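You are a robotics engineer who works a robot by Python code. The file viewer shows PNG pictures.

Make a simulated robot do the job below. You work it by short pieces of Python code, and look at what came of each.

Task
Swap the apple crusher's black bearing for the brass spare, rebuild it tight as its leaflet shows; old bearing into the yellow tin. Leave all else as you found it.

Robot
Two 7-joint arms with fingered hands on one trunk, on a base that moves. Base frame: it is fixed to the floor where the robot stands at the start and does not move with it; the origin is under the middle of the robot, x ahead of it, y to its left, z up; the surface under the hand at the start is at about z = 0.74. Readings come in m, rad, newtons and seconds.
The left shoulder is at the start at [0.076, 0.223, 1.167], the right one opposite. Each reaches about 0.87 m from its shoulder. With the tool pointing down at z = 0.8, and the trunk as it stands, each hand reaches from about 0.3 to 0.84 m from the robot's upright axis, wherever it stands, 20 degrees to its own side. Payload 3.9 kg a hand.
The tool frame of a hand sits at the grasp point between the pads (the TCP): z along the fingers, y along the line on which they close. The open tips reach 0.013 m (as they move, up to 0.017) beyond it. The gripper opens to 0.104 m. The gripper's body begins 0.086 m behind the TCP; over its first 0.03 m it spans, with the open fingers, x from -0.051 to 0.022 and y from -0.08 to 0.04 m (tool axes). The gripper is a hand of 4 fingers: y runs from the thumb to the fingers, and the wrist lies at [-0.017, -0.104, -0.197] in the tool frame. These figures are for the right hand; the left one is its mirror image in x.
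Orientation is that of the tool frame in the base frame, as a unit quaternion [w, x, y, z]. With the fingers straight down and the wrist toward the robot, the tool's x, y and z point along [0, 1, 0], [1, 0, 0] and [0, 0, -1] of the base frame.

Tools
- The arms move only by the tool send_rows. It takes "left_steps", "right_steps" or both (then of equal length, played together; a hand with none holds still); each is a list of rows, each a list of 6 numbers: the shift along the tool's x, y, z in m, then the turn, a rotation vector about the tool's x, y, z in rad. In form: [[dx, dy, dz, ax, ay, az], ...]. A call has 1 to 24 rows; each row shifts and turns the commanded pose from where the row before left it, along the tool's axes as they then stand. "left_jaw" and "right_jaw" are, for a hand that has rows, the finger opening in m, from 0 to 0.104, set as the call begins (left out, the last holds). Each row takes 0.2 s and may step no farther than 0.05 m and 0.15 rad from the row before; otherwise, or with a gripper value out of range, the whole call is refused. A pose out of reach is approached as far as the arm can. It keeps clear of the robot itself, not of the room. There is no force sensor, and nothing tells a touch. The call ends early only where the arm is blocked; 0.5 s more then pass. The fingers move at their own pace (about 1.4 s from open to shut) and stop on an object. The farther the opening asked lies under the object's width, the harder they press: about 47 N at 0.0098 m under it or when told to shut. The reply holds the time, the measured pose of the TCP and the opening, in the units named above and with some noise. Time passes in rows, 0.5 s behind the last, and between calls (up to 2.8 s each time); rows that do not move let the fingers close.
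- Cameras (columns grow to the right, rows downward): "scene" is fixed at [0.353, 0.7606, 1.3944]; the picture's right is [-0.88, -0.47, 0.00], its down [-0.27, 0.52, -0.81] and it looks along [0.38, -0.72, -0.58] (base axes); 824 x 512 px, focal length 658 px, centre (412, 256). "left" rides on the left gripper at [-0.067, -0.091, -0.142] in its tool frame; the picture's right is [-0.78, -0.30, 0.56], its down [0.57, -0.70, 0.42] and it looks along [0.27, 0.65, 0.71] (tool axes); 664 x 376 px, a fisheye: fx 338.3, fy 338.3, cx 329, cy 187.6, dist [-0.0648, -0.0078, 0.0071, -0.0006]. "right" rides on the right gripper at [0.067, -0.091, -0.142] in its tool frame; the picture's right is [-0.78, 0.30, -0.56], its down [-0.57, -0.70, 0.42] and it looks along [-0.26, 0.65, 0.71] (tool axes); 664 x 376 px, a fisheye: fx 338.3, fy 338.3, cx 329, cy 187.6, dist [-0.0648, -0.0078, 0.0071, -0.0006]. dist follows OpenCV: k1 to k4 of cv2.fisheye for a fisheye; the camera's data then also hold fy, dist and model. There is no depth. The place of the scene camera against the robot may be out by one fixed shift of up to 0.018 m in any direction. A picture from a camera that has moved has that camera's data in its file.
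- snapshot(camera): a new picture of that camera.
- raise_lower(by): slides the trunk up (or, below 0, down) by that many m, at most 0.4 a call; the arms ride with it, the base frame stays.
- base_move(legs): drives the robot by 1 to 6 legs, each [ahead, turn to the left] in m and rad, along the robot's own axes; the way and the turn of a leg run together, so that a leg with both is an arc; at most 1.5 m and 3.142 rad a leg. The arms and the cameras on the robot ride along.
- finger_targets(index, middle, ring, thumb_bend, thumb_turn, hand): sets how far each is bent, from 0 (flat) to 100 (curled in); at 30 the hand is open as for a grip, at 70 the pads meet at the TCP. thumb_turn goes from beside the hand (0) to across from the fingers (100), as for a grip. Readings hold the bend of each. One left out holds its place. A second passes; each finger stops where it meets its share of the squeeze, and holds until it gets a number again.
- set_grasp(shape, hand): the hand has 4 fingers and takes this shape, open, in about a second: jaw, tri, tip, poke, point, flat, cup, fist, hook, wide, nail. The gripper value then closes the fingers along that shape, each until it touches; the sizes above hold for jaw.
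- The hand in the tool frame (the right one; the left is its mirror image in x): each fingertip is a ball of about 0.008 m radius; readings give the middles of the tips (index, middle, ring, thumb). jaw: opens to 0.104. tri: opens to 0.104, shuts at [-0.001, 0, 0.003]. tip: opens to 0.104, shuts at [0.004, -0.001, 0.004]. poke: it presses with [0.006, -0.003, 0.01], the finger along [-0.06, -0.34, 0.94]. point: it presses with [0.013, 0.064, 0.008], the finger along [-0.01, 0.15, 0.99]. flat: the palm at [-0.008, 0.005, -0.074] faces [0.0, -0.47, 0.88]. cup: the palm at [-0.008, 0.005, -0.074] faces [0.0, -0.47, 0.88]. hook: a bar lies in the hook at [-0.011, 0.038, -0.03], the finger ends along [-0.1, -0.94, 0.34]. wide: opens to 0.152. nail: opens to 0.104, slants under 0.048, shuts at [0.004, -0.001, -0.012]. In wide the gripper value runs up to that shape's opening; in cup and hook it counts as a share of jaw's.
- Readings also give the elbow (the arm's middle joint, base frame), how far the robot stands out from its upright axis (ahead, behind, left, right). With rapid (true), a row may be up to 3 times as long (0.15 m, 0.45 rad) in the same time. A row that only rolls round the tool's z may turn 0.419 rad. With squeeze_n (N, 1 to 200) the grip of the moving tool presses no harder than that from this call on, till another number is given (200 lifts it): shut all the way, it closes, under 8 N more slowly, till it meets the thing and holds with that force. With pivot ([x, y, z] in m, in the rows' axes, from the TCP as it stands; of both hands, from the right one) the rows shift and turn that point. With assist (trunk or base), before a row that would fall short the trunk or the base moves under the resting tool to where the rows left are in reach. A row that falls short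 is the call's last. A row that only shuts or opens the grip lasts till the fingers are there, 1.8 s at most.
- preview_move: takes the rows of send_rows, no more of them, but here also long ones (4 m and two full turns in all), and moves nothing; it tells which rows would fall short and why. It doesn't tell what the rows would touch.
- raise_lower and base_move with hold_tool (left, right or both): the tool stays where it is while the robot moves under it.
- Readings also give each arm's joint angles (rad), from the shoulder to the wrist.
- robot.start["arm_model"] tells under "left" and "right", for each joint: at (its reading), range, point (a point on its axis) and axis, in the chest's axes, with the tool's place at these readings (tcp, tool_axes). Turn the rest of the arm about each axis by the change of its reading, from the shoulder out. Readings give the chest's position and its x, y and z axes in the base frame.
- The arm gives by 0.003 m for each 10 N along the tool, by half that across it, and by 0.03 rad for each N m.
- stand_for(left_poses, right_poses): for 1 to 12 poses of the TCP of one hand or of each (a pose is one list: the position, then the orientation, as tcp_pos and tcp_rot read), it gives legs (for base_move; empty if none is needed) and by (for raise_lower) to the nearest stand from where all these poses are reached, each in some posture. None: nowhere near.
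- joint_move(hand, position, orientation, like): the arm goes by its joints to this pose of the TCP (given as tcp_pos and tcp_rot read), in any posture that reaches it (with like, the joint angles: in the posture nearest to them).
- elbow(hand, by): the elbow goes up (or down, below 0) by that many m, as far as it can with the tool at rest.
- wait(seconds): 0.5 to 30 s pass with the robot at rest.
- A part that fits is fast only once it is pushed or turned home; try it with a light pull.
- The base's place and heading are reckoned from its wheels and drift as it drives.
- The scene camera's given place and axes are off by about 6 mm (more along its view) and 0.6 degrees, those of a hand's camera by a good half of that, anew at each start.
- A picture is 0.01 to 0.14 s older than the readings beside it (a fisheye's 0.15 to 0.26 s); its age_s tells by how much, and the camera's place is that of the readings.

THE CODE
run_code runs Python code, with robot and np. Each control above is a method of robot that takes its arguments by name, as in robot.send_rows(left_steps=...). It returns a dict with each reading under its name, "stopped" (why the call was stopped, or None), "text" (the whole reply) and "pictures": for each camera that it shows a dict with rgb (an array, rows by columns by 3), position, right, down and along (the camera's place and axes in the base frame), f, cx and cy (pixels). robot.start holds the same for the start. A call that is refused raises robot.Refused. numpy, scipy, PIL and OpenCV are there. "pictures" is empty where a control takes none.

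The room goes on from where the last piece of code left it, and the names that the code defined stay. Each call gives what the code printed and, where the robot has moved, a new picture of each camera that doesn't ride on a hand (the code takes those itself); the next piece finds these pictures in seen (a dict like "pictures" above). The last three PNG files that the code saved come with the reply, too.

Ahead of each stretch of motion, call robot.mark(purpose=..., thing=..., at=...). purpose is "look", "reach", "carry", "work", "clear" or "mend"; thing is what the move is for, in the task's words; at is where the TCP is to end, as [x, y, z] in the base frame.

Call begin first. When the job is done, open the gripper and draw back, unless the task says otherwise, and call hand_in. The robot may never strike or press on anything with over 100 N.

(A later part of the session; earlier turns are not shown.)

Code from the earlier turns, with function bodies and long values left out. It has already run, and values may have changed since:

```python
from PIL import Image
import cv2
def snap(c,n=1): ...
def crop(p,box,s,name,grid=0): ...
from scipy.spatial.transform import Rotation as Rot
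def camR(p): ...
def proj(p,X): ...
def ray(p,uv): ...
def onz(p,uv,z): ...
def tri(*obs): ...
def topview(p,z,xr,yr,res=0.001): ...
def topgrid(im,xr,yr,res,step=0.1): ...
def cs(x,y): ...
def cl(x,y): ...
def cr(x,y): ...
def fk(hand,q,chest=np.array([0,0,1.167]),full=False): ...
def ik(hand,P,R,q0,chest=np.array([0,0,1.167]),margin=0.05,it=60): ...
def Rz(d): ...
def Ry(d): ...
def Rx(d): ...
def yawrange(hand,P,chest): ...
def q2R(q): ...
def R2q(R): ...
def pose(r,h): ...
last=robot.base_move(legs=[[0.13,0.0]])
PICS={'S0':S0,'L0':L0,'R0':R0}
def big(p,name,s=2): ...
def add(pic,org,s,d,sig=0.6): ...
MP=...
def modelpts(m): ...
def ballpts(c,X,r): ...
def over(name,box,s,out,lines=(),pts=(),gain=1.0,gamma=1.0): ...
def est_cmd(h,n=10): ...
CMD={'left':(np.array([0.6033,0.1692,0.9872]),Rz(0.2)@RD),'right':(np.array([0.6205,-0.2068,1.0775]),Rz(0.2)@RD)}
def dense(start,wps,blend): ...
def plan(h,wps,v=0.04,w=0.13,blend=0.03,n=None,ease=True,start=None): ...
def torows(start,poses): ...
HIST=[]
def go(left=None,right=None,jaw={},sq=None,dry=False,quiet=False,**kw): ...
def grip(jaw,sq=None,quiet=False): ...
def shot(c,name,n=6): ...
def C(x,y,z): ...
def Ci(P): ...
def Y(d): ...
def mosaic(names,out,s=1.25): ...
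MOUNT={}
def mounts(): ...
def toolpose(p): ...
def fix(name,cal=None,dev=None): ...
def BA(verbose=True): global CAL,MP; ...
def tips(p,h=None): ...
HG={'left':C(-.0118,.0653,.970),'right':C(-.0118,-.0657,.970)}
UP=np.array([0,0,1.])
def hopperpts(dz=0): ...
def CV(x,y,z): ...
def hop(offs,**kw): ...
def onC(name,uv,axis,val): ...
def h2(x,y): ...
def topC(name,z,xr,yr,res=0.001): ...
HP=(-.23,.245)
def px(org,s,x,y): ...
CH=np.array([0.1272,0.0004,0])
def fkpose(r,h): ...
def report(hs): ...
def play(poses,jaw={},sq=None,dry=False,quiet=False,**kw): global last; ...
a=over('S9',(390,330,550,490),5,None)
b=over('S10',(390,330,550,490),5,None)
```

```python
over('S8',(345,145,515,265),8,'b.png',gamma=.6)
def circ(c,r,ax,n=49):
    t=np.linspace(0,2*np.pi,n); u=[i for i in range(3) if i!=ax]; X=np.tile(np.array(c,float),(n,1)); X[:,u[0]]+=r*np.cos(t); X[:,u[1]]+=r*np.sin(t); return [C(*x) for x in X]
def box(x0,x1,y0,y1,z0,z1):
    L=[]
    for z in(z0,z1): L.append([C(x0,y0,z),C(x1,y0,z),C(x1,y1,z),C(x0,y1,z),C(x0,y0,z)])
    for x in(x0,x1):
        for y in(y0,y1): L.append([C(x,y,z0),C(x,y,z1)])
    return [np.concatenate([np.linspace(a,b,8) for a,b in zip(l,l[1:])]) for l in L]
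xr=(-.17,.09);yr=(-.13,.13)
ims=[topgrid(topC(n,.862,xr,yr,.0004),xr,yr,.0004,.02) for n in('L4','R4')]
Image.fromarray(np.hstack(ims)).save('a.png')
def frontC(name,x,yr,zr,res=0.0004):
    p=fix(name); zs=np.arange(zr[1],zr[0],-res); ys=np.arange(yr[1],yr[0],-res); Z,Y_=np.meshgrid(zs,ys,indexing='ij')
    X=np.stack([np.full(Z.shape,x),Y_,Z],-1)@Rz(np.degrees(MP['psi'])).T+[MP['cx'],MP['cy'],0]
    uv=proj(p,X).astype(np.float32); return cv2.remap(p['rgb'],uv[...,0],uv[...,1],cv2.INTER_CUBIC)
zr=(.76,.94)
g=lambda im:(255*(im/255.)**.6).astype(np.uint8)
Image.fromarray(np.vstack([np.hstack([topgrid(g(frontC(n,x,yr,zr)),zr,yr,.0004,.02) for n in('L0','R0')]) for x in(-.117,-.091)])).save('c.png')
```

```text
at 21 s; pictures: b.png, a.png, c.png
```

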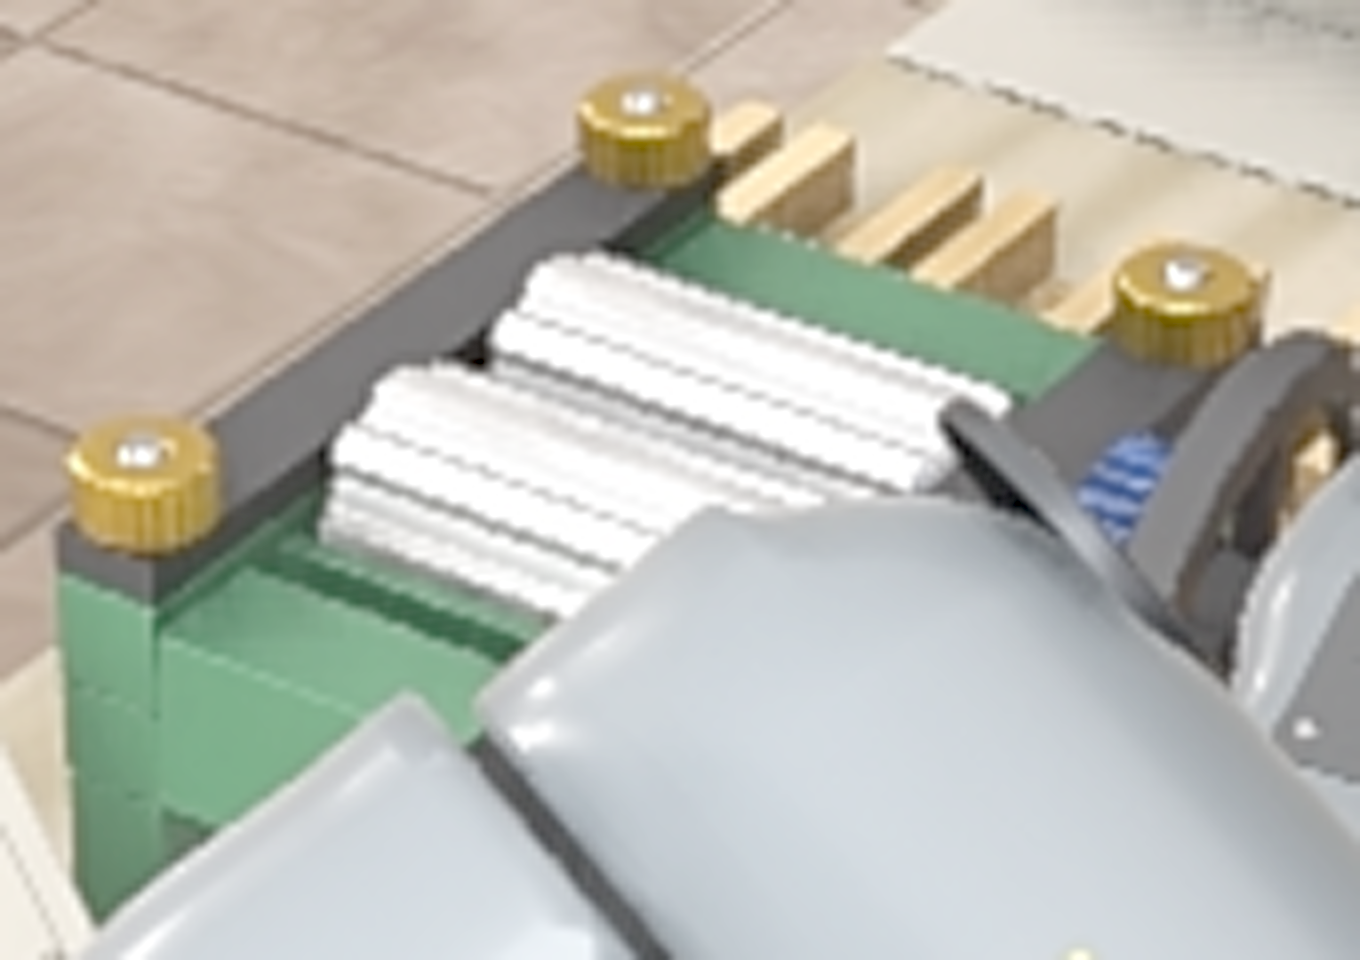

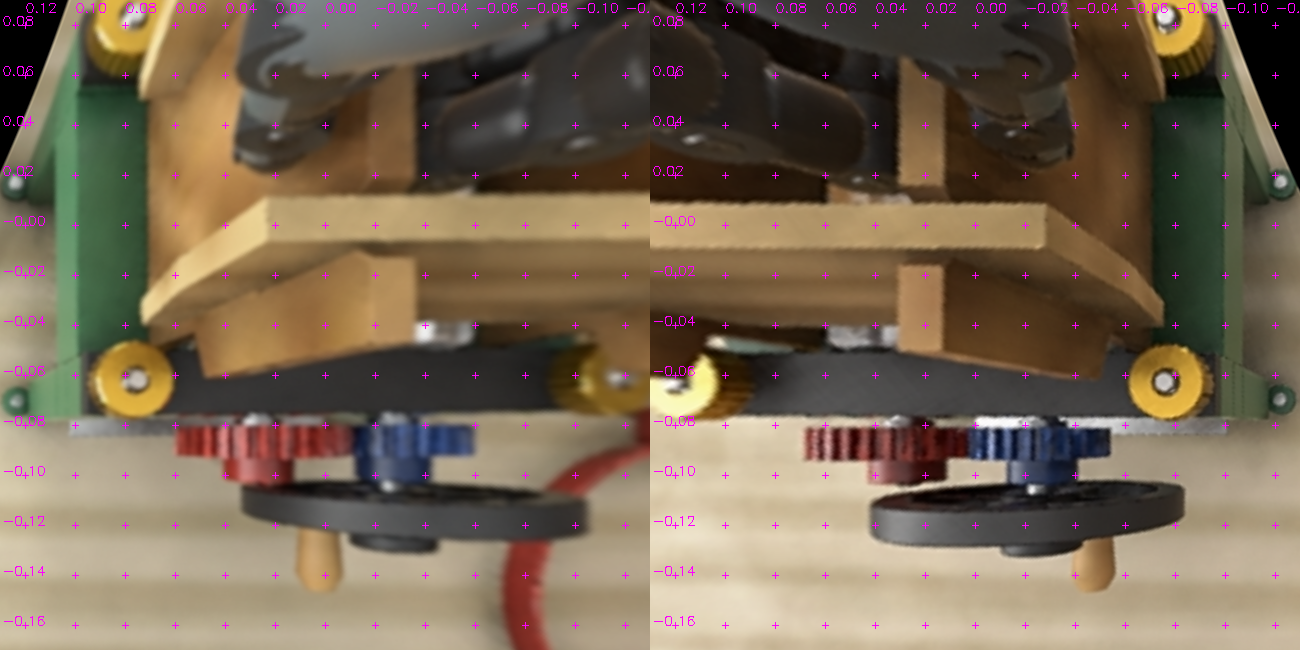

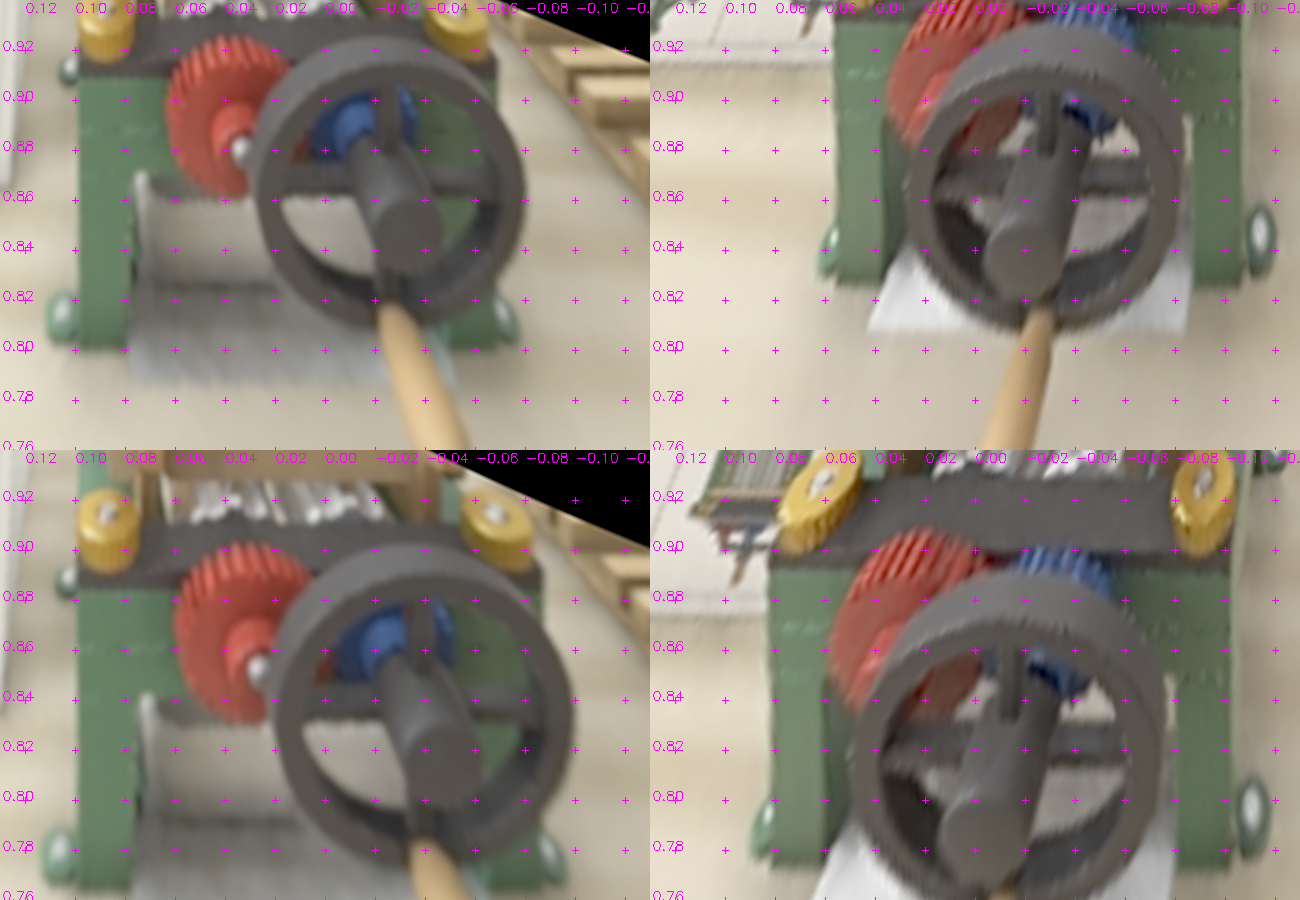

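```python
def NP(n,z): 
    a,b=dict(FL=(-1,1),FR=(-1,-1),BL=(1,1),BR=(1,-1))[n]; return C(a*MP['sa'],b*MP['sb'],z)
for h in('left','right'):
    print(h,{n:yawrange(h,NP(n,.89),np.array([.127,0,1.167])) for n in('FL','FR','BL','BR')})
W=[(C(-.2,.09,.97),Y(55)),(NP('FR',.96),Y(-45))]
if go(None,W,dry=True):
    robot.mark(purpose='reach',thing='front right nut of the apple crusher',at=list(NP('FR',.891)))
    go(None,W,w=.14)
    last=robot.set_grasp(shape='tri',hand='right'); print(last['text'])
    shot('right','R11'); big(PICS['R11'],'a.png')
```

```text
left {'FL': [-235, 60], 'FR': [-175, 40], 'BL': [-110, 95], 'BR': [-95, 50]}
right {'FL': [-45, 230], 'FR': [-65, 240], 'BL': [-70, 100], 'BR': [-125, 125]}
20 rows: ok
right t 24.9 C [-0.0642 -0.0859  0.96  ] err [-0.1  0.4  1.9] fk [0.4 0.4 0.7] deg [-0.11 -0.04 -0.29] [ 0.02  0.02 -0.19] open 0.0311 [58.0, 57.0, 58.0, 58.0, 100.0] q [1.187, 0.887, -1.203, 2.15, 0.925, -2.012, 2.265] cz 1.1653
time_s: 25.8
left_tcp_pos: [0.5138, 0.2985, 0.9276]
left_tcp_rot: [0.001, 0.999, -0.051, -0.001]
left_opening: 0.0286
left_shape: jaw
left_bend: [57.0, 58.0, 57.0, 60.0, 100.0]
left_fingertips: [[-0.0091, 0.0243, 0.0026], [0.0102, 0.0233, 0.0037], [0.032, 0.0234, 0.0013], [-0.0002, -0.0241, 0.0027]]
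left_joint angles: [-0.07, 1.114, 0.215, 2.203, 1.862, -1.649, -1.049]
left_elbow: [0.2086, 0.4872, 1.0433]
right_tcp_pos: [0.6505, -0.1118, 0.9618]
right_tcp_rot: [0.0, 0.942, 0.336, 0.0]
right_opening: 0.1026
right_shape: tri
right_bend: [31.0, 30.0, 93.0, 30.0, 98.0]
right_fingertips: [[0.012, 0.0572, 0.003], [-0.0106, 0.0586, 0.0047], [-0.0301, -0.0071, -0.0503], [-0.0004, -0.0589, 0.0022]]
right_joint angles: [1.187, 0.887, -1.203, 2.15, 0.922, -2.014, 2.262]
right_elbow: [0.4567, -0.3756, 1.1358]
trunk travel left (down, up): [-0.619, 0.321]
robot x, y, heading: [0.1281, 0.0014, 0.006]
stands out: [0.582, 0.235, 0.564, 0.437]
chest position: [0.1269, 0.001, 1.1652]
chest axes: [[1.0, 0.0033, -0.0002], [-0.0033, 1.0, -0.0001], [0.0002, 0.0001, 1.0]]
at 26 s; pictures: scene, a.png
```

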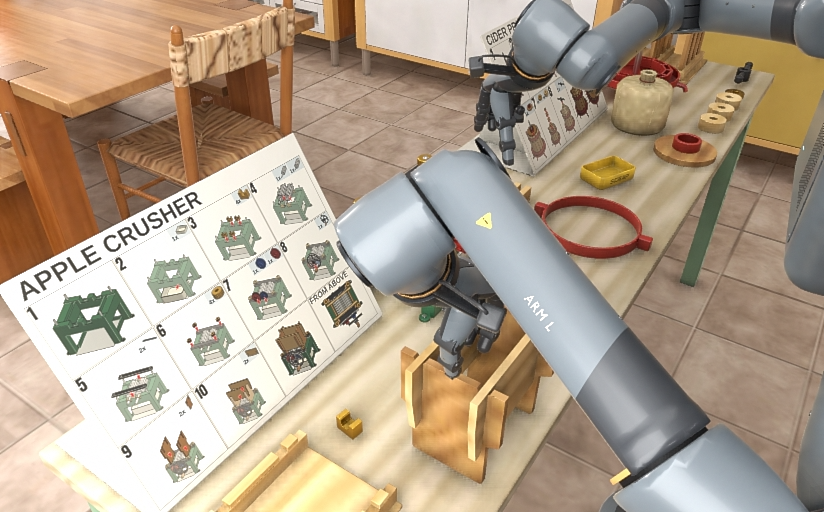

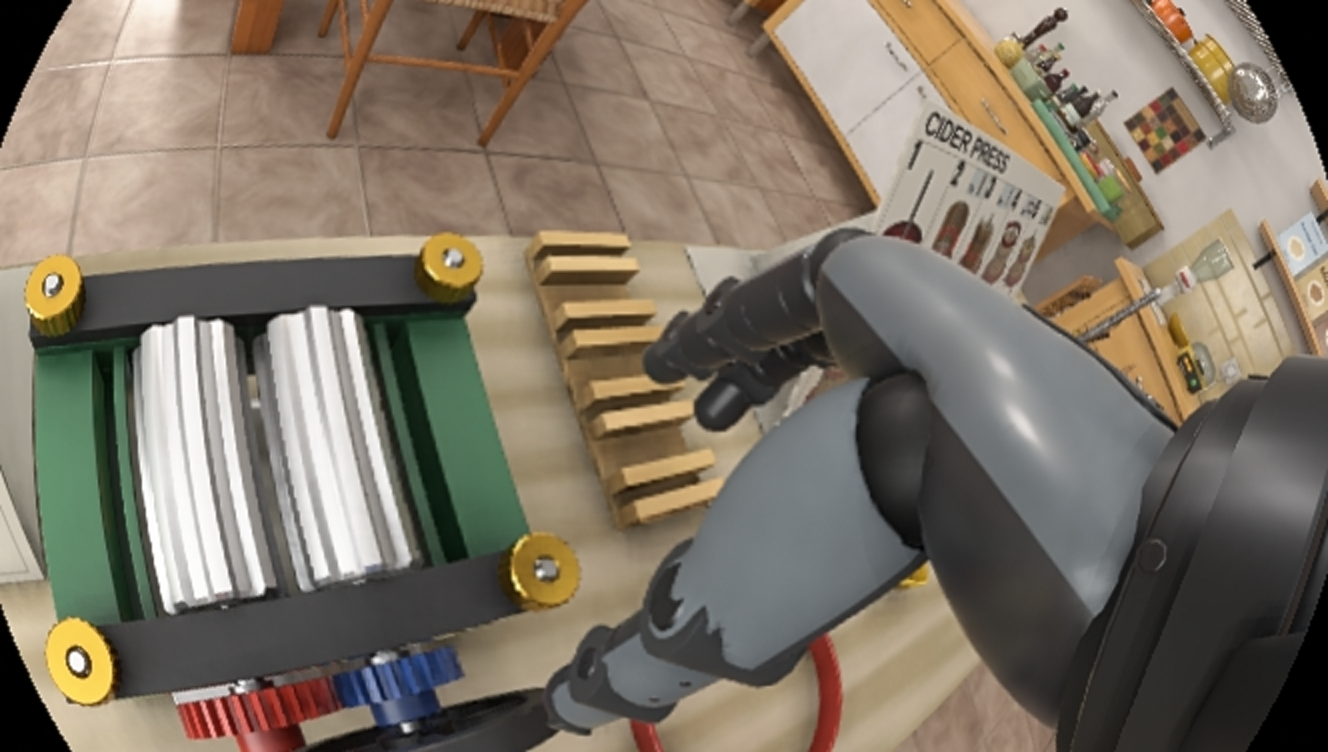

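```python
crop(PICS['R11'],(0,105,300,376),5,'a.png',20)
xr=(-.1,.1);yr=(-.12,.12)
Image.fromarray(topgrid(g(topC('R11',.876,xr,yr,.0002)),xr,yr,.0002,.01)).save('b.png')
```

```text
at 26 s; pictures: a.png, b.png
```

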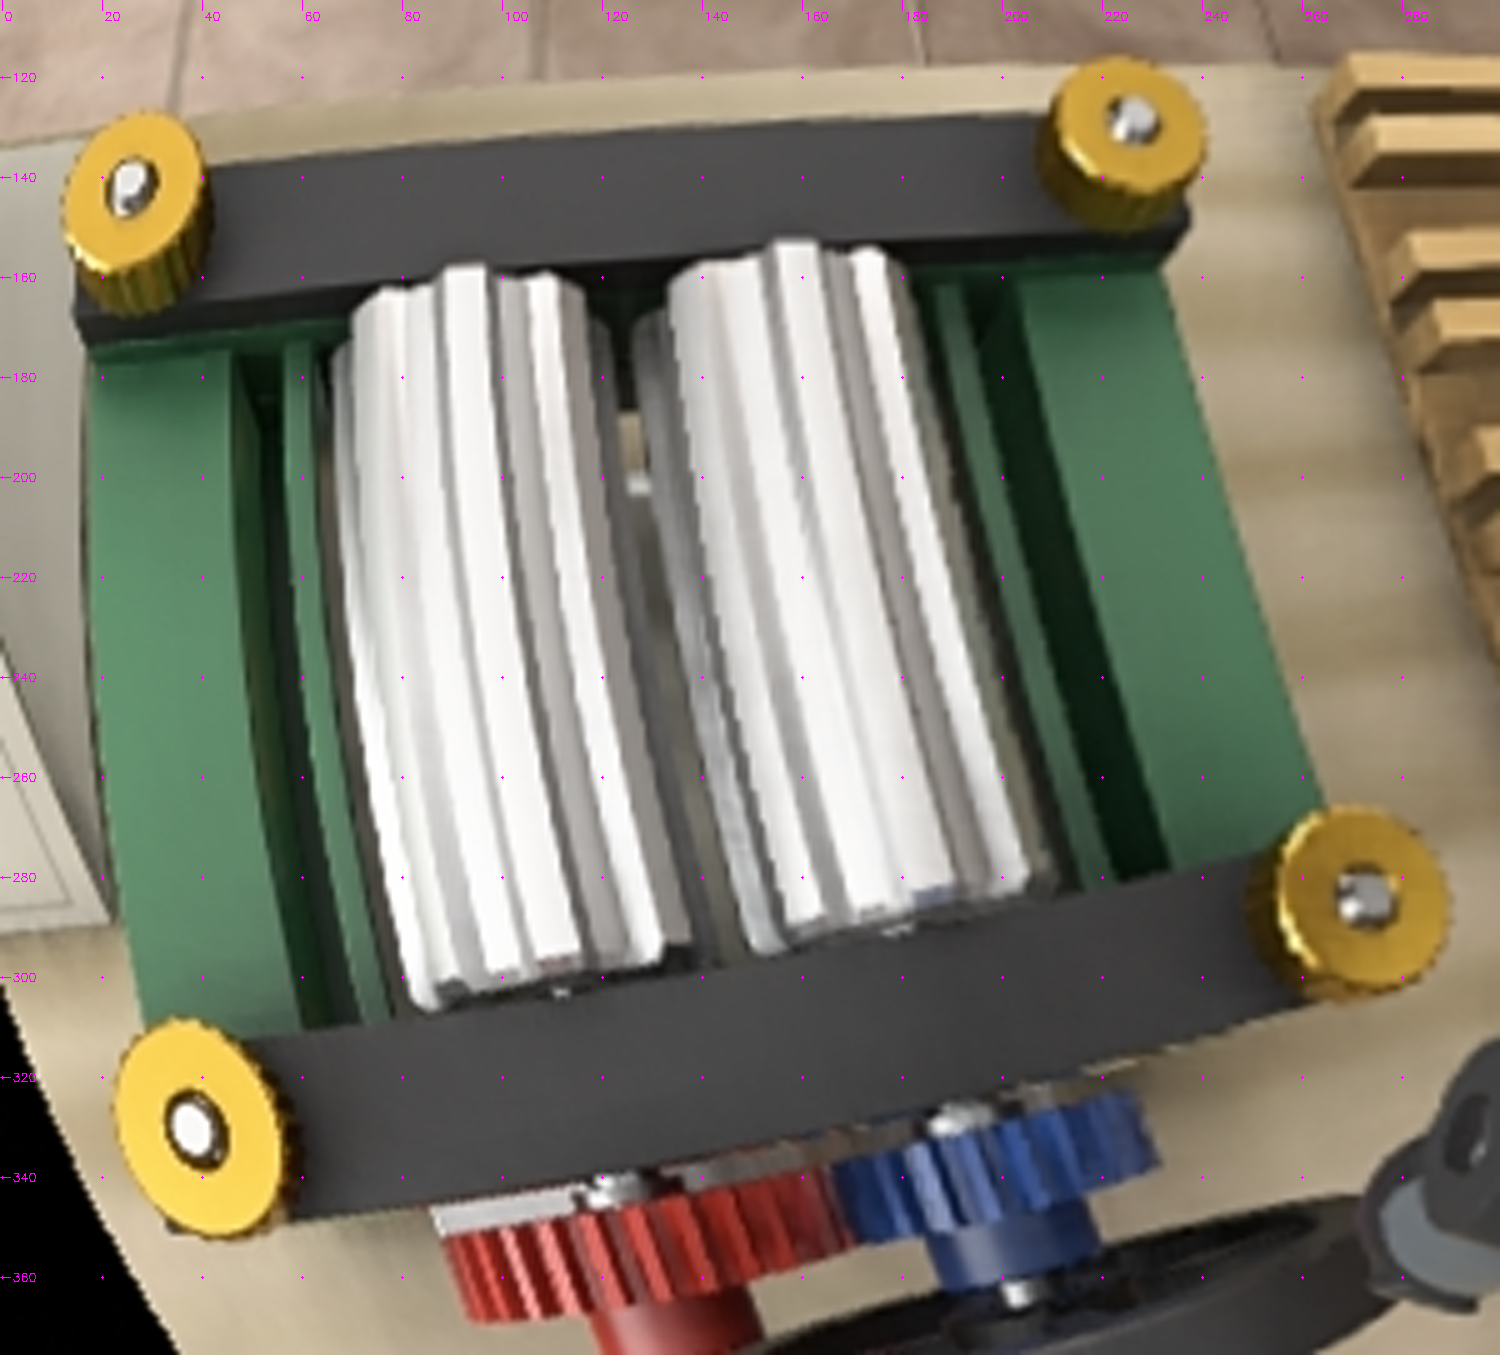

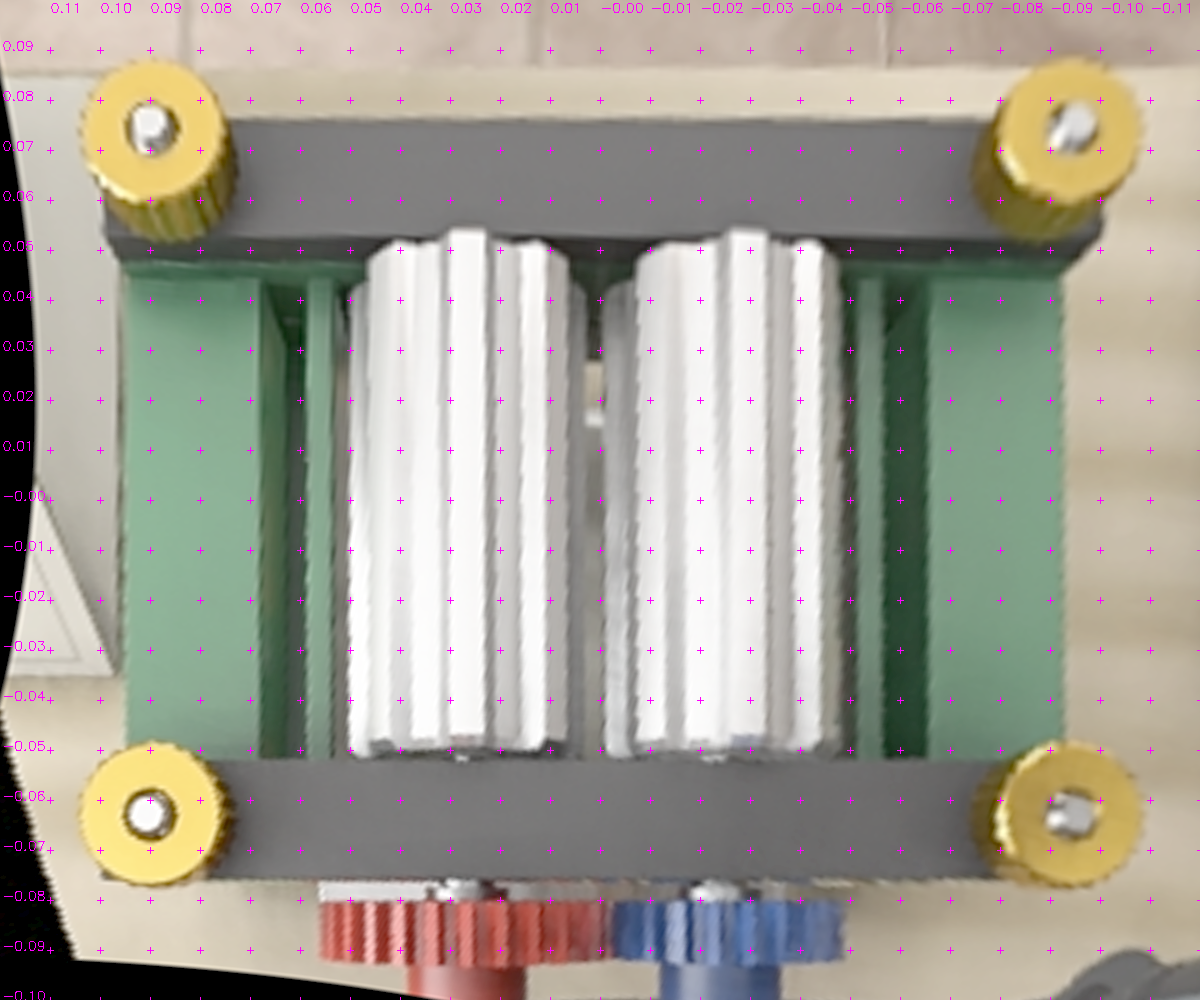

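```python
def toolpose(p):
    h=p['hand']; t,M=MOUNT[h]; R1_=(M.T@camR(p)).T; a=pose(p['read'],h)
    if p['read']['time_s']<0.1: F=p['cmd']
    else: F=fkpose(p['read'],h)
    R=Rot.from_matrix([a[1],R1_,F[1]]).mean(weights=[1,1,3]).as_matrix()
    return np.average([a[0],p['position']-R@t,F[0]],0,[1,1,3]),R
mounts()
for p in PICS.values(): p.pop('tp',None)
add('R11',(0,105),5,dict(studBL=(130,183),studBR=(1136,119),studFL=(193,1130),studFR=(1366,899)))
add('S8',(345,145),8,dict(studBR=(640,101),studBL=(138,453),studFR=(1184,272)))
BA()
robot.mark(purpose='reach',thing='front right nut of the apple crusher',at=list(NP('FR',.8905)))
go(None,[(NP('FR',.93),Y(-35))],jaw={'right':.046},n=5)
go(None,[(NP('FR',.8905),Y(-35))],v=.015)
shot('right','R12')
over('R12',(220,170,420,340),5,'a.png',[ballpts(fix('R12'),t,.008) for t in tips(PICS['R12'])[[0,1,3]]]+[circ(Ci(NP('FR',z)),.0138,2) for z in(.876,.890)],gamma=.7);
print(last['right_fingertips'])
```

```text
left [-0.0675 -0.0898 -0.1432] [0.0007 0.0014 0.0007]
right [ 0.0662 -0.0916 -0.1435] [0.001  0.0014 0.0012]
left [ 0.0026 -0.0022 -0.0038  0.0056 -0.0026  0.0014] [0.0015 0.0013 0.0018 0.0022 0.0019 0.0022]
right [-0.0019 -0.0015  0.0026 -0.0048 -0.0076 -0.003 ] [0.0014 0.0012 0.0018 0.0021 0.0018 0.0022]
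scene [ 0.0188 -0.001  -0.0087  0.0007  0.0001  0.0118] [0.0037 0.0034 0.0036 0.0028 0.0037 0.0026]
odo [-0.0023  0.0016 -0.0007] [0.0008 0.0016 0.0023]
cx=0.7231(0.5) cy=-0.0338(0.4) psi=-0.1009(2.6) sa=0.0642(0.3) sb=0.0860(0.3) sz=0.8927(2.6) fa=0.0642(0.3) fb=0.1072(0.4) fz=0.7447(2.9) hx=-0.0004(0.3) hy=-0.0002(0.2) so=0.0442(0.2) si=0.0358(0.2) sl=0.0917(0.3) st=0.9883(2.5) ew=0.0648(0.2) eo=0.0698(0.3) ei=0.0616(0.2) et=0.9883(2.5)
L0 7 rms 0.54 [ 0.1 -0.1  0.2 -0.1 -0.4 -0.1] []
L1 12 rms 0.59 [ 0.4 -0.2  1.2 -0.  -0.2 -1.2] []
L2 16 rms 0.67 [ 0.2  0.9 -0.4  1.7  1.5  5.1] []
L3 15 rms 0.60 [-0.4  0.1 -0.6 -1.  -0.2 -1.1] []
R0 17 rms 0.55 [-0.1  0.1 -0.1  0.4 -0.3  0.2] []
R1 21 rms 0.51 [ 0.2 -0.3 -0.  -0.3  0.4  0.2] []
R11 4 rms 0.36 [-0.1  0.   0.1  0.1  0.   0.8] []
R2 17 rms 0.49 [ 0.5 -0.2  0.2  0.9 -0.7 -3.9] []
R3 14 rms 0.45 [-0.9 -0.1 -0.4 -0.2 -0.6  1.1] []
S0 21 rms 0.47 [0.] []
S8 3 rms 0.41 [0.] []
right t 27.3 C [-0.0642 -0.086   0.93  ] err [ 1.1  0.4 -1.6] fk [0.8 0.5 0.6] deg [0.21 0.1  0.07] [0.14 0.11 0.16] open 0.0443 [54.0, 54.0, 96.0, 54.0, 100.0] q [1.243, 0.974, -1.386, 2.196, 0.855, -1.782, 2.185] cz 1.1709
right t 28.5 C [-0.0642 -0.086   0.8905] err [-1.  -0.3  0.3] fk [-1.   0.5  1.7] deg [0.21 0.1  0.07] [0.11 0.2  0.06] open 0.0454 [53.0, 52.0, 95.0, 52.0, 100.0] q [1.187, 0.941, -1.442, 2.159, 0.77, -1.742, 2.21] cz 1.1708
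[[0.0101, 0.0297, 0.0037], [-0.0107, 0.031, 0.0039], [-0.0292, -0.0072, -0.0543], [0.0001, -0.0316, 0.0016]]
at 29 s; pictures: scene, a.png
```

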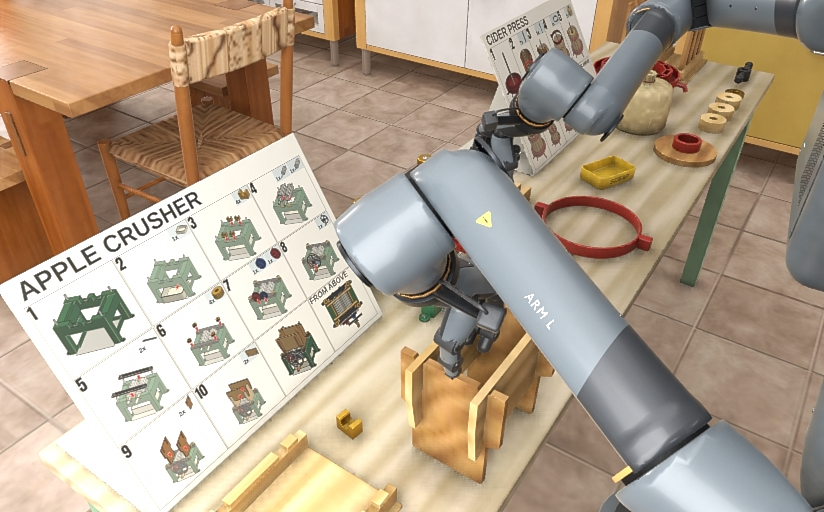

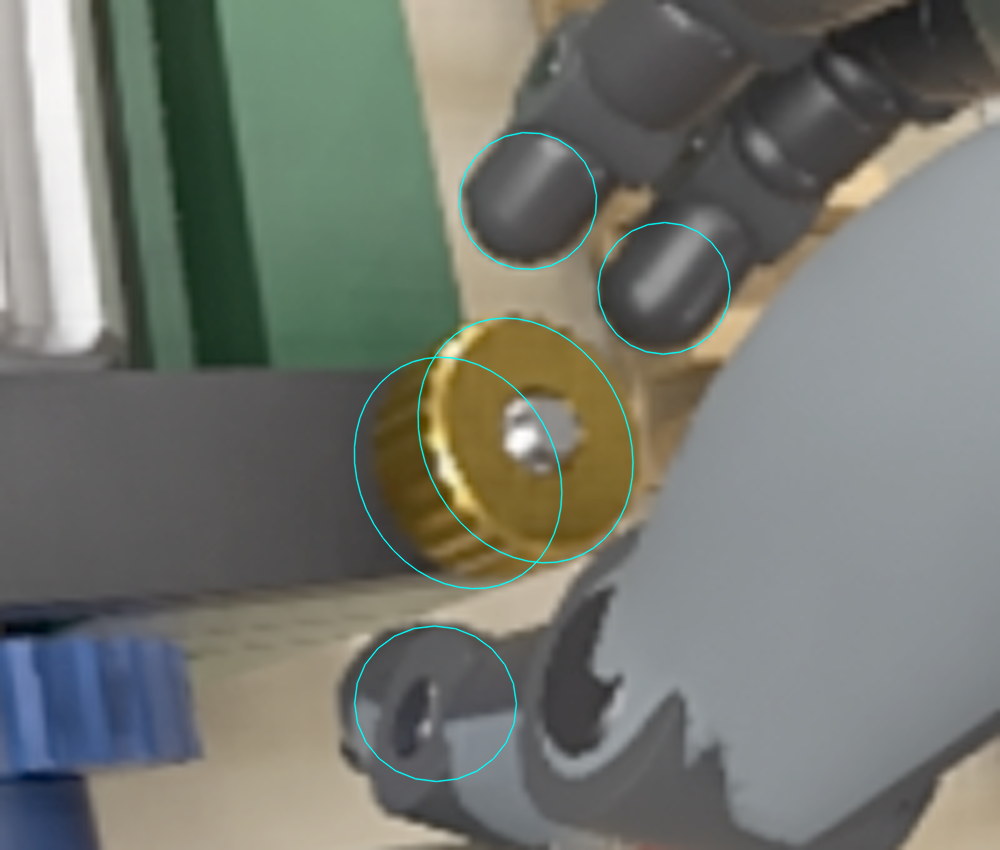

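```python
def yawof(h): 
    v=Rz(-np.degrees(MP['psi']))@CMD[h][1][:,1]; return np.degrees(np.arctan2(v[1],v[0]))
def spin(h,deg,dz=0,w=.145,jaw=None,sq=None,dry=False,quiet=False,ease=True):
    n=int(np.ceil(abs(np.radians(deg))/w+(1 if ease else 0))); wt=np.ones(n)
    if ease and n>2: wt[0]=wt[-1]=.5
    s=np.cumsum(wt)/wt.sum(); P_,R_=CMD[h]; ax=R_[:,2]*-1
    return play({h:[(P_+dz*t*UP,Rot.from_rotvec(ax*np.radians(deg*t)).as_matrix()@R_) for t in s]},{h:jaw} if jaw is not None else {},sq,dry,quiet)
robot.mark(purpose='work',thing='front right nut of the apple crusher',at=list(NP('FR',.893)))
grip({'right':0},sq=40); print(last['right_fingertips']); shot('right','R13')
spin('right',20,w=.07); print(last['right_fingertips']); shot('right','R14')
spin('right',215,dry=True)
Image.fromarray(np.hstack([over(n,(260,190,400,330),6,None,gamma=.7) for n in('R13','R14')])).save('a.png')
```

```text
right t 30.8 C [-0.0642 -0.086   0.8905] err [-2.1  0.2  0.5] fk [-0.9  0.3  0.8] deg [-0.05  0.1  -0.04] [-0.13  0.02  0.03] open 0.0179 [63.0, 64.0, 98.0, 62.0, 100.0] q [1.187, 0.939, -1.443, 2.159, 0.766, -1.747, 2.211] cz 1.1696
[[0.0081, 0.017, 0.0032], [-0.0114, 0.0152, 0.0046], [-0.0304, -0.0069, -0.0593], [0.0002, -0.0161, 0.002]]
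right t 32.4 C [-0.0642 -0.086   0.8905] err [-2.  -2.4 -0.3] fk [-1.7 -2.4 -0.5] deg [-0.38  0.15 -0.57] [-0.37  0.27 -0.5 ] open 0.0154 [63.0, 68.0, 100.0, 62.0, 100.0] q [1.189, 1.075, -1.497, 2.243, 0.653, -1.499, 1.936] cz 1.1688
[[0.0082, 0.0172, 0.003], [-0.0111, 0.0123, 0.0026], [-0.0299, -0.004, -0.0646], [-0.0009, -0.015, 0.0014]]
27 rows: ok
at 32 s; pictures: scene, a.png
```

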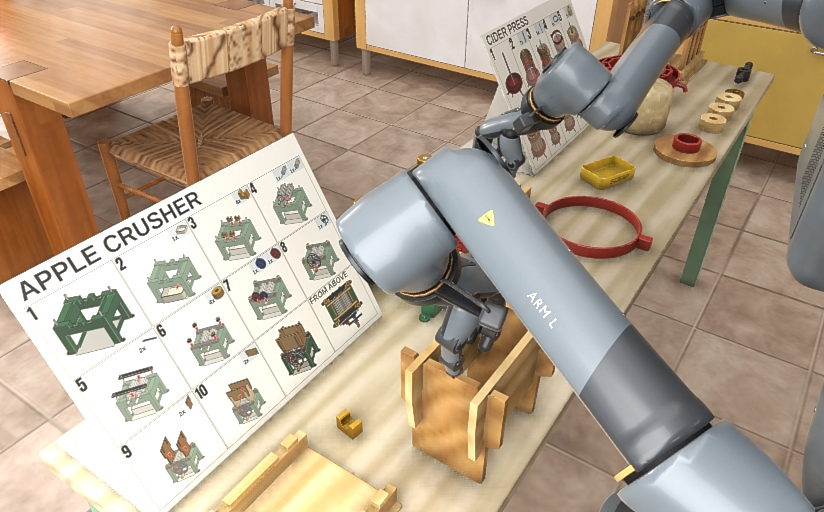

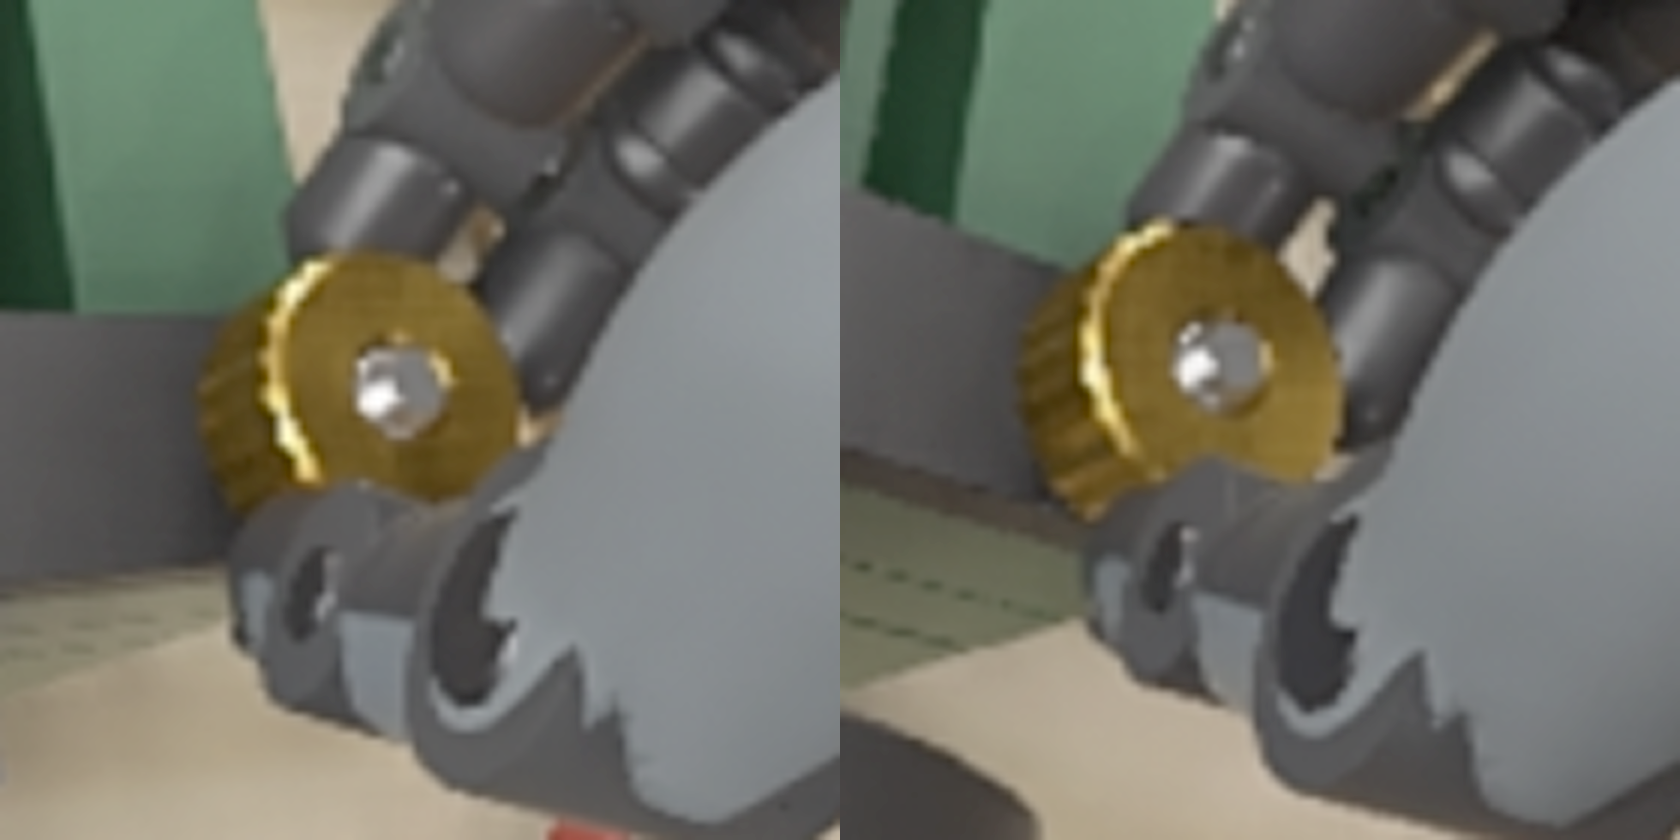

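```python
spin('right',100,dz=.0005); print(last['right_fingertips']); shot('right','R15')
spin('right',110,dz=.0005,sq=20); print(last['right_fingertips']); shot('right','R16')
Image.fromarray(np.hstack([over(n,(260,190,400,330),6,None,gamma=.7) for n in('R15','R16')])).save('a.png')
print(last['text'][-300:])
```

```text
right t 35.7 C [-0.0642 -0.086   0.891 ] err [20.5 -2.1 -0.8] fk [15.7 -2.9  3.2] deg [ 0.28 -1.87 -1.62] [ 0.23 -2.29 -1.56] open 0.0 [68.0, 75.0, 100.0, 79.0, 100.0] q [1.384, 1.264, -1.546, 1.977, 1.916, -0.634, -0.586] cz 1.17
[[0.008, 0.0104, 0.0036], [-0.0106, -0.006, -0.0017], [-0.0299, -0.004, -0.0646], [0.0007, 0.0088, -0.0044]]
right t 39.3 C [-0.0642 -0.086   0.8915] err [-10.1   5.    3.6] fk [-6.4  5.2  0.6] deg [0.22 0.26 0.19] [0.25 0.47 0.12] open 0.0 [66.0, 75.0, 100.0, 75.0, 100.0] q [1.436, 0.696, -1.414, 1.408, 2.082, -1.841, -2.288] cz 1.1624
[[0.0076, 0.0102, 0.0051], [-0.0108, -0.0059, -0.0011], [-0.0299, -0.004, -0.0646], [-0.0002, 0.0103, -0.0029]]
urn about the tool's z of: [2.094, -0.873]
trunk travel left (down, up): [-0.619, 0.321]
robot x, y, heading: [0.1281, 0.0014, 0.004]
stands out: [0.671, 0.235, 0.565, 0.379]
chest position: [0.1219, 0.0019, 1.1624]
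chest axes: [[1.0, 0.0024, 0.0044], [-0.0024, 1.0, -0.0015], [-0.0044, 0.0015, 1.0]]
at 39 s; pictures: scene, a.png
```

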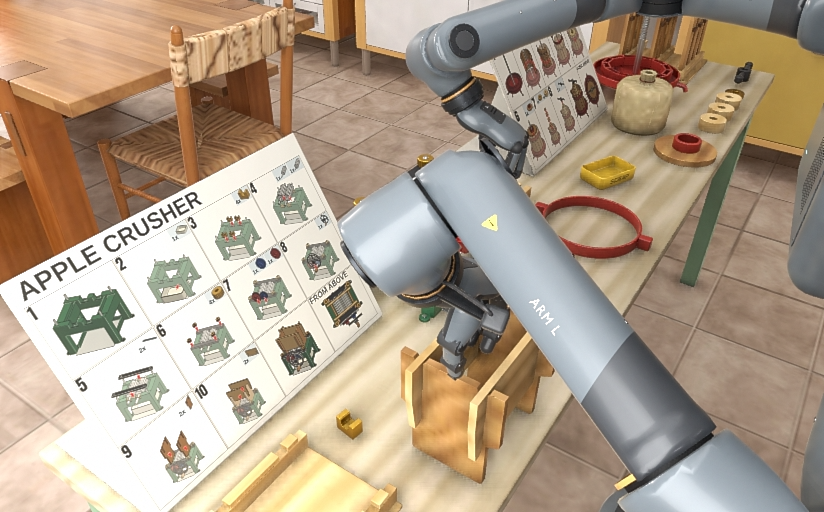

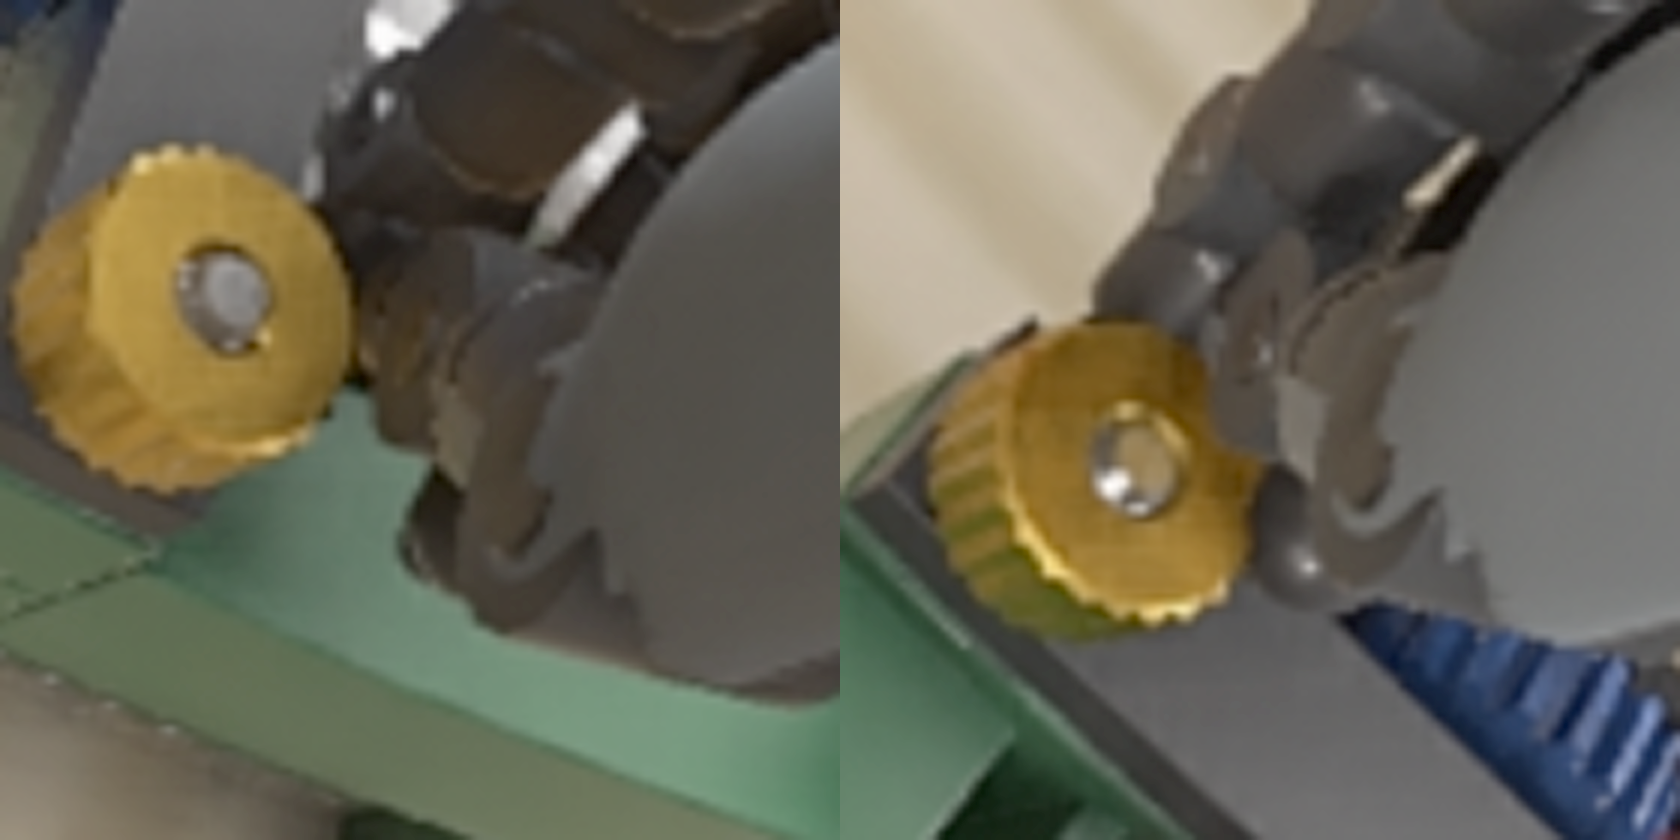

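```python
robot.mark(purpose='mend',thing='front right nut of the apple crusher',at=list(NP('FR',.8915)))
Pm=pose(last,'right')[0]; d=Pm-CMD['right'][0]; d[2]=0
go(None,[(CMD['right'][0]+1.2*d,CMD['right'][1])],n=2)
grip({'right':.046}); print(last['right_fingertips'],last['chest position'],last['robot x, y, heading'])
shot('right','R17')
over('R17',(220,170,420,340),5,'a.png',[ballpts(fix('R17'),t,.008) for t in tips(PICS['R17'])[[0,1,3]]]+[circ(Ci(NP('FR',z)),.0135,2) for z in(.876,.890)],pts=[NP('FR',MP['sz'])],gamma=.7);
```

```text
right t 40.1 C [-0.0768 -0.0812  0.8915] err [-2.  -0.3  1.7] fk [-1.1  0.   1.9] deg [-0.31 -0.19  0.27] [-0.25 -0.06  0.21] open 0.0 [68.0, 75.0, 100.0, 75.0, 100.0] q [1.433, 0.714, -1.41, 1.456, 2.077, -1.831, -2.258] cz 1.1629
right t 42.6 C [-0.0768 -0.0812  0.8915] err [-3.1 -1.4 -0.3] fk [-2.  -1.7 -0.2] deg [-0.26  0.22  0.44] [-0.2  0.4  0.3] open 0.0482 [52.0, 49.0, 95.0, 51.0, 100.0] q [1.429, 0.714, -1.412, 1.452, 2.079, -1.834, -2.265] cz 1.1628
[[0.0096, 0.0309, 0.0043], [-0.0105, 0.0341, 0.0054], [-0.0293, -0.0074, -0.0541], [-0.0014, -0.0325, 0.0028]] [0.1254, -0.0002, 1.1628] [0.1281, 0.0014, 0.006]
at 43 s; pictures: scene, a.png
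```

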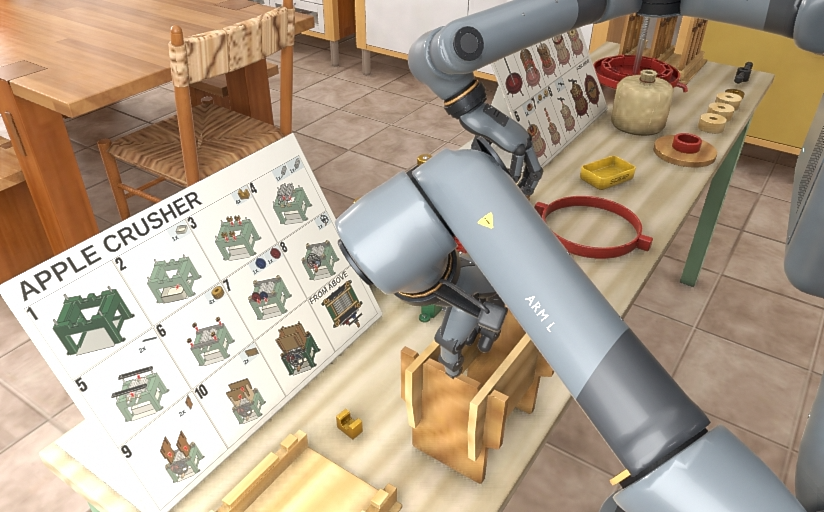

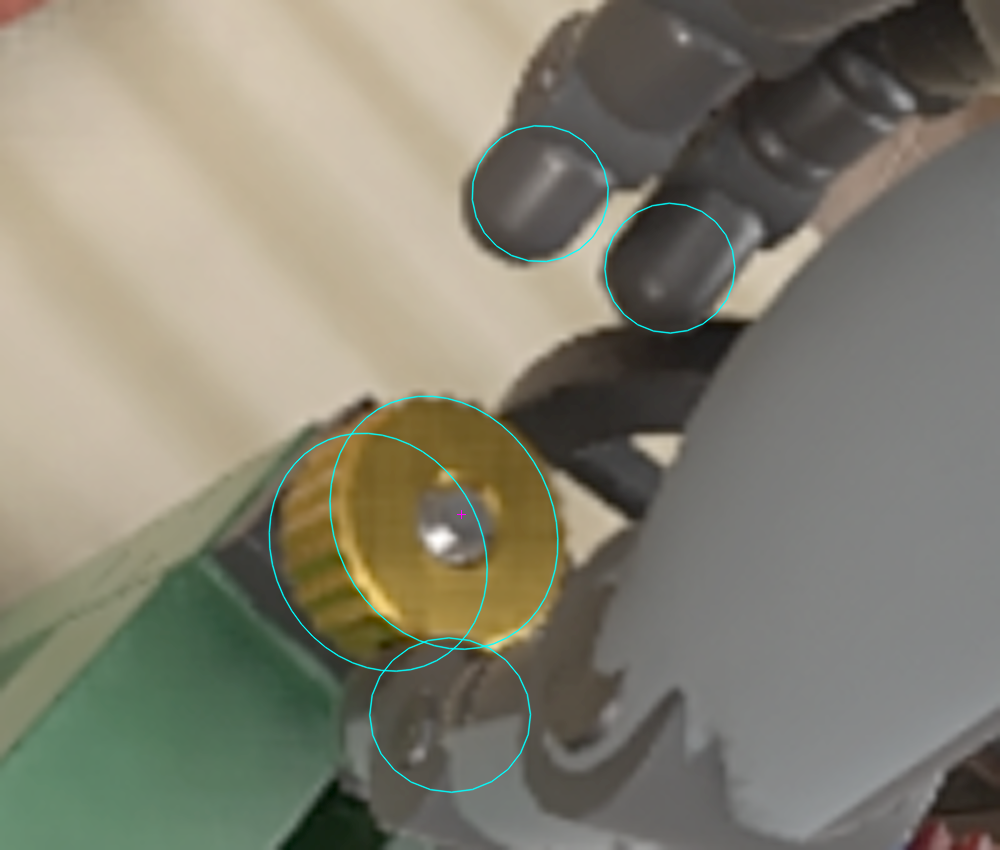

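```python
go(None,[(NP('FR',.8895),CMD['right'][1])],n=2)
spin('right',-195,w=.24)
grip({'right':.0185},sq=200); print(last['right_fingertips']); shot('right','R18')
robot.mark(purpose='work',thing='front right nut of the apple crusher',at=list(NP('FR',.893)))
spin('right',8,w=.05); print(last['right_fingertips']); shot('right','R19')
Image.fromarray(np.hstack([over(n,(285,220,365,300),10,None,gamma=.7) for n in('R18','R19')])).save('a.png')
```

```text
right t 43.6 C [-0.0642 -0.086   0.8895] err [-8.   2.5  1.2] fk [-5.1  1.3 -1. ] deg [0.1  0.82 0.44] [0.08 0.86 0.44] open 0.0482 [52.0, 46.0, 95.0, 53.0, 100.0] q [1.426, 0.693, -1.408, 1.396, 2.072, -1.855, -2.3] cz 1.1608
NOTE ['stopped in row 5 (right hand): the arm was blocked; the commanded pose is now the measured one']
STOPPED stopped in row 5 (right hand): the arm was blocked; the commanded pose is now the measured one
right t 45.9 C [-0.0642 -0.086   0.8895] err [-31.1 -11.6   0.5] fk [-27.2  -8.7  -0.8] deg [  4.31   1.95 157.88] [  4.58   2.16 158.15] open 0.0485 [51.0, 54.0, 95.0, 52.0, 100.0] q [1.365, 0.894, -1.382, 1.524, 2.253, -1.588, -1.799] cz 1.1635
Traceback (most recent call last):
  File "code34", line 3, in <module>
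    spin('right',-195,w=.24)
    ~~~~^^^^^^^^^^^^^^^^^^^^
  File "code31", line 8, in spin
    return play({h:[(P_+dz*t*UP,Rot.from_rotvec(ax*np.radians(deg*t)).as_matrix()@R_) for t in s]},{h:jaw} if jaw is not None else {},sq,dry,quiet)
  File "code26", line 21, in play
    print('STOPPED',last['stopped']); report(hs); raise RuntimeError('stopped')
                                                  ^^^^^^^^^^^^^^^^^^^^^^^^^^^^^
RuntimeError: stopped
at 46 s; pictures: scene
```

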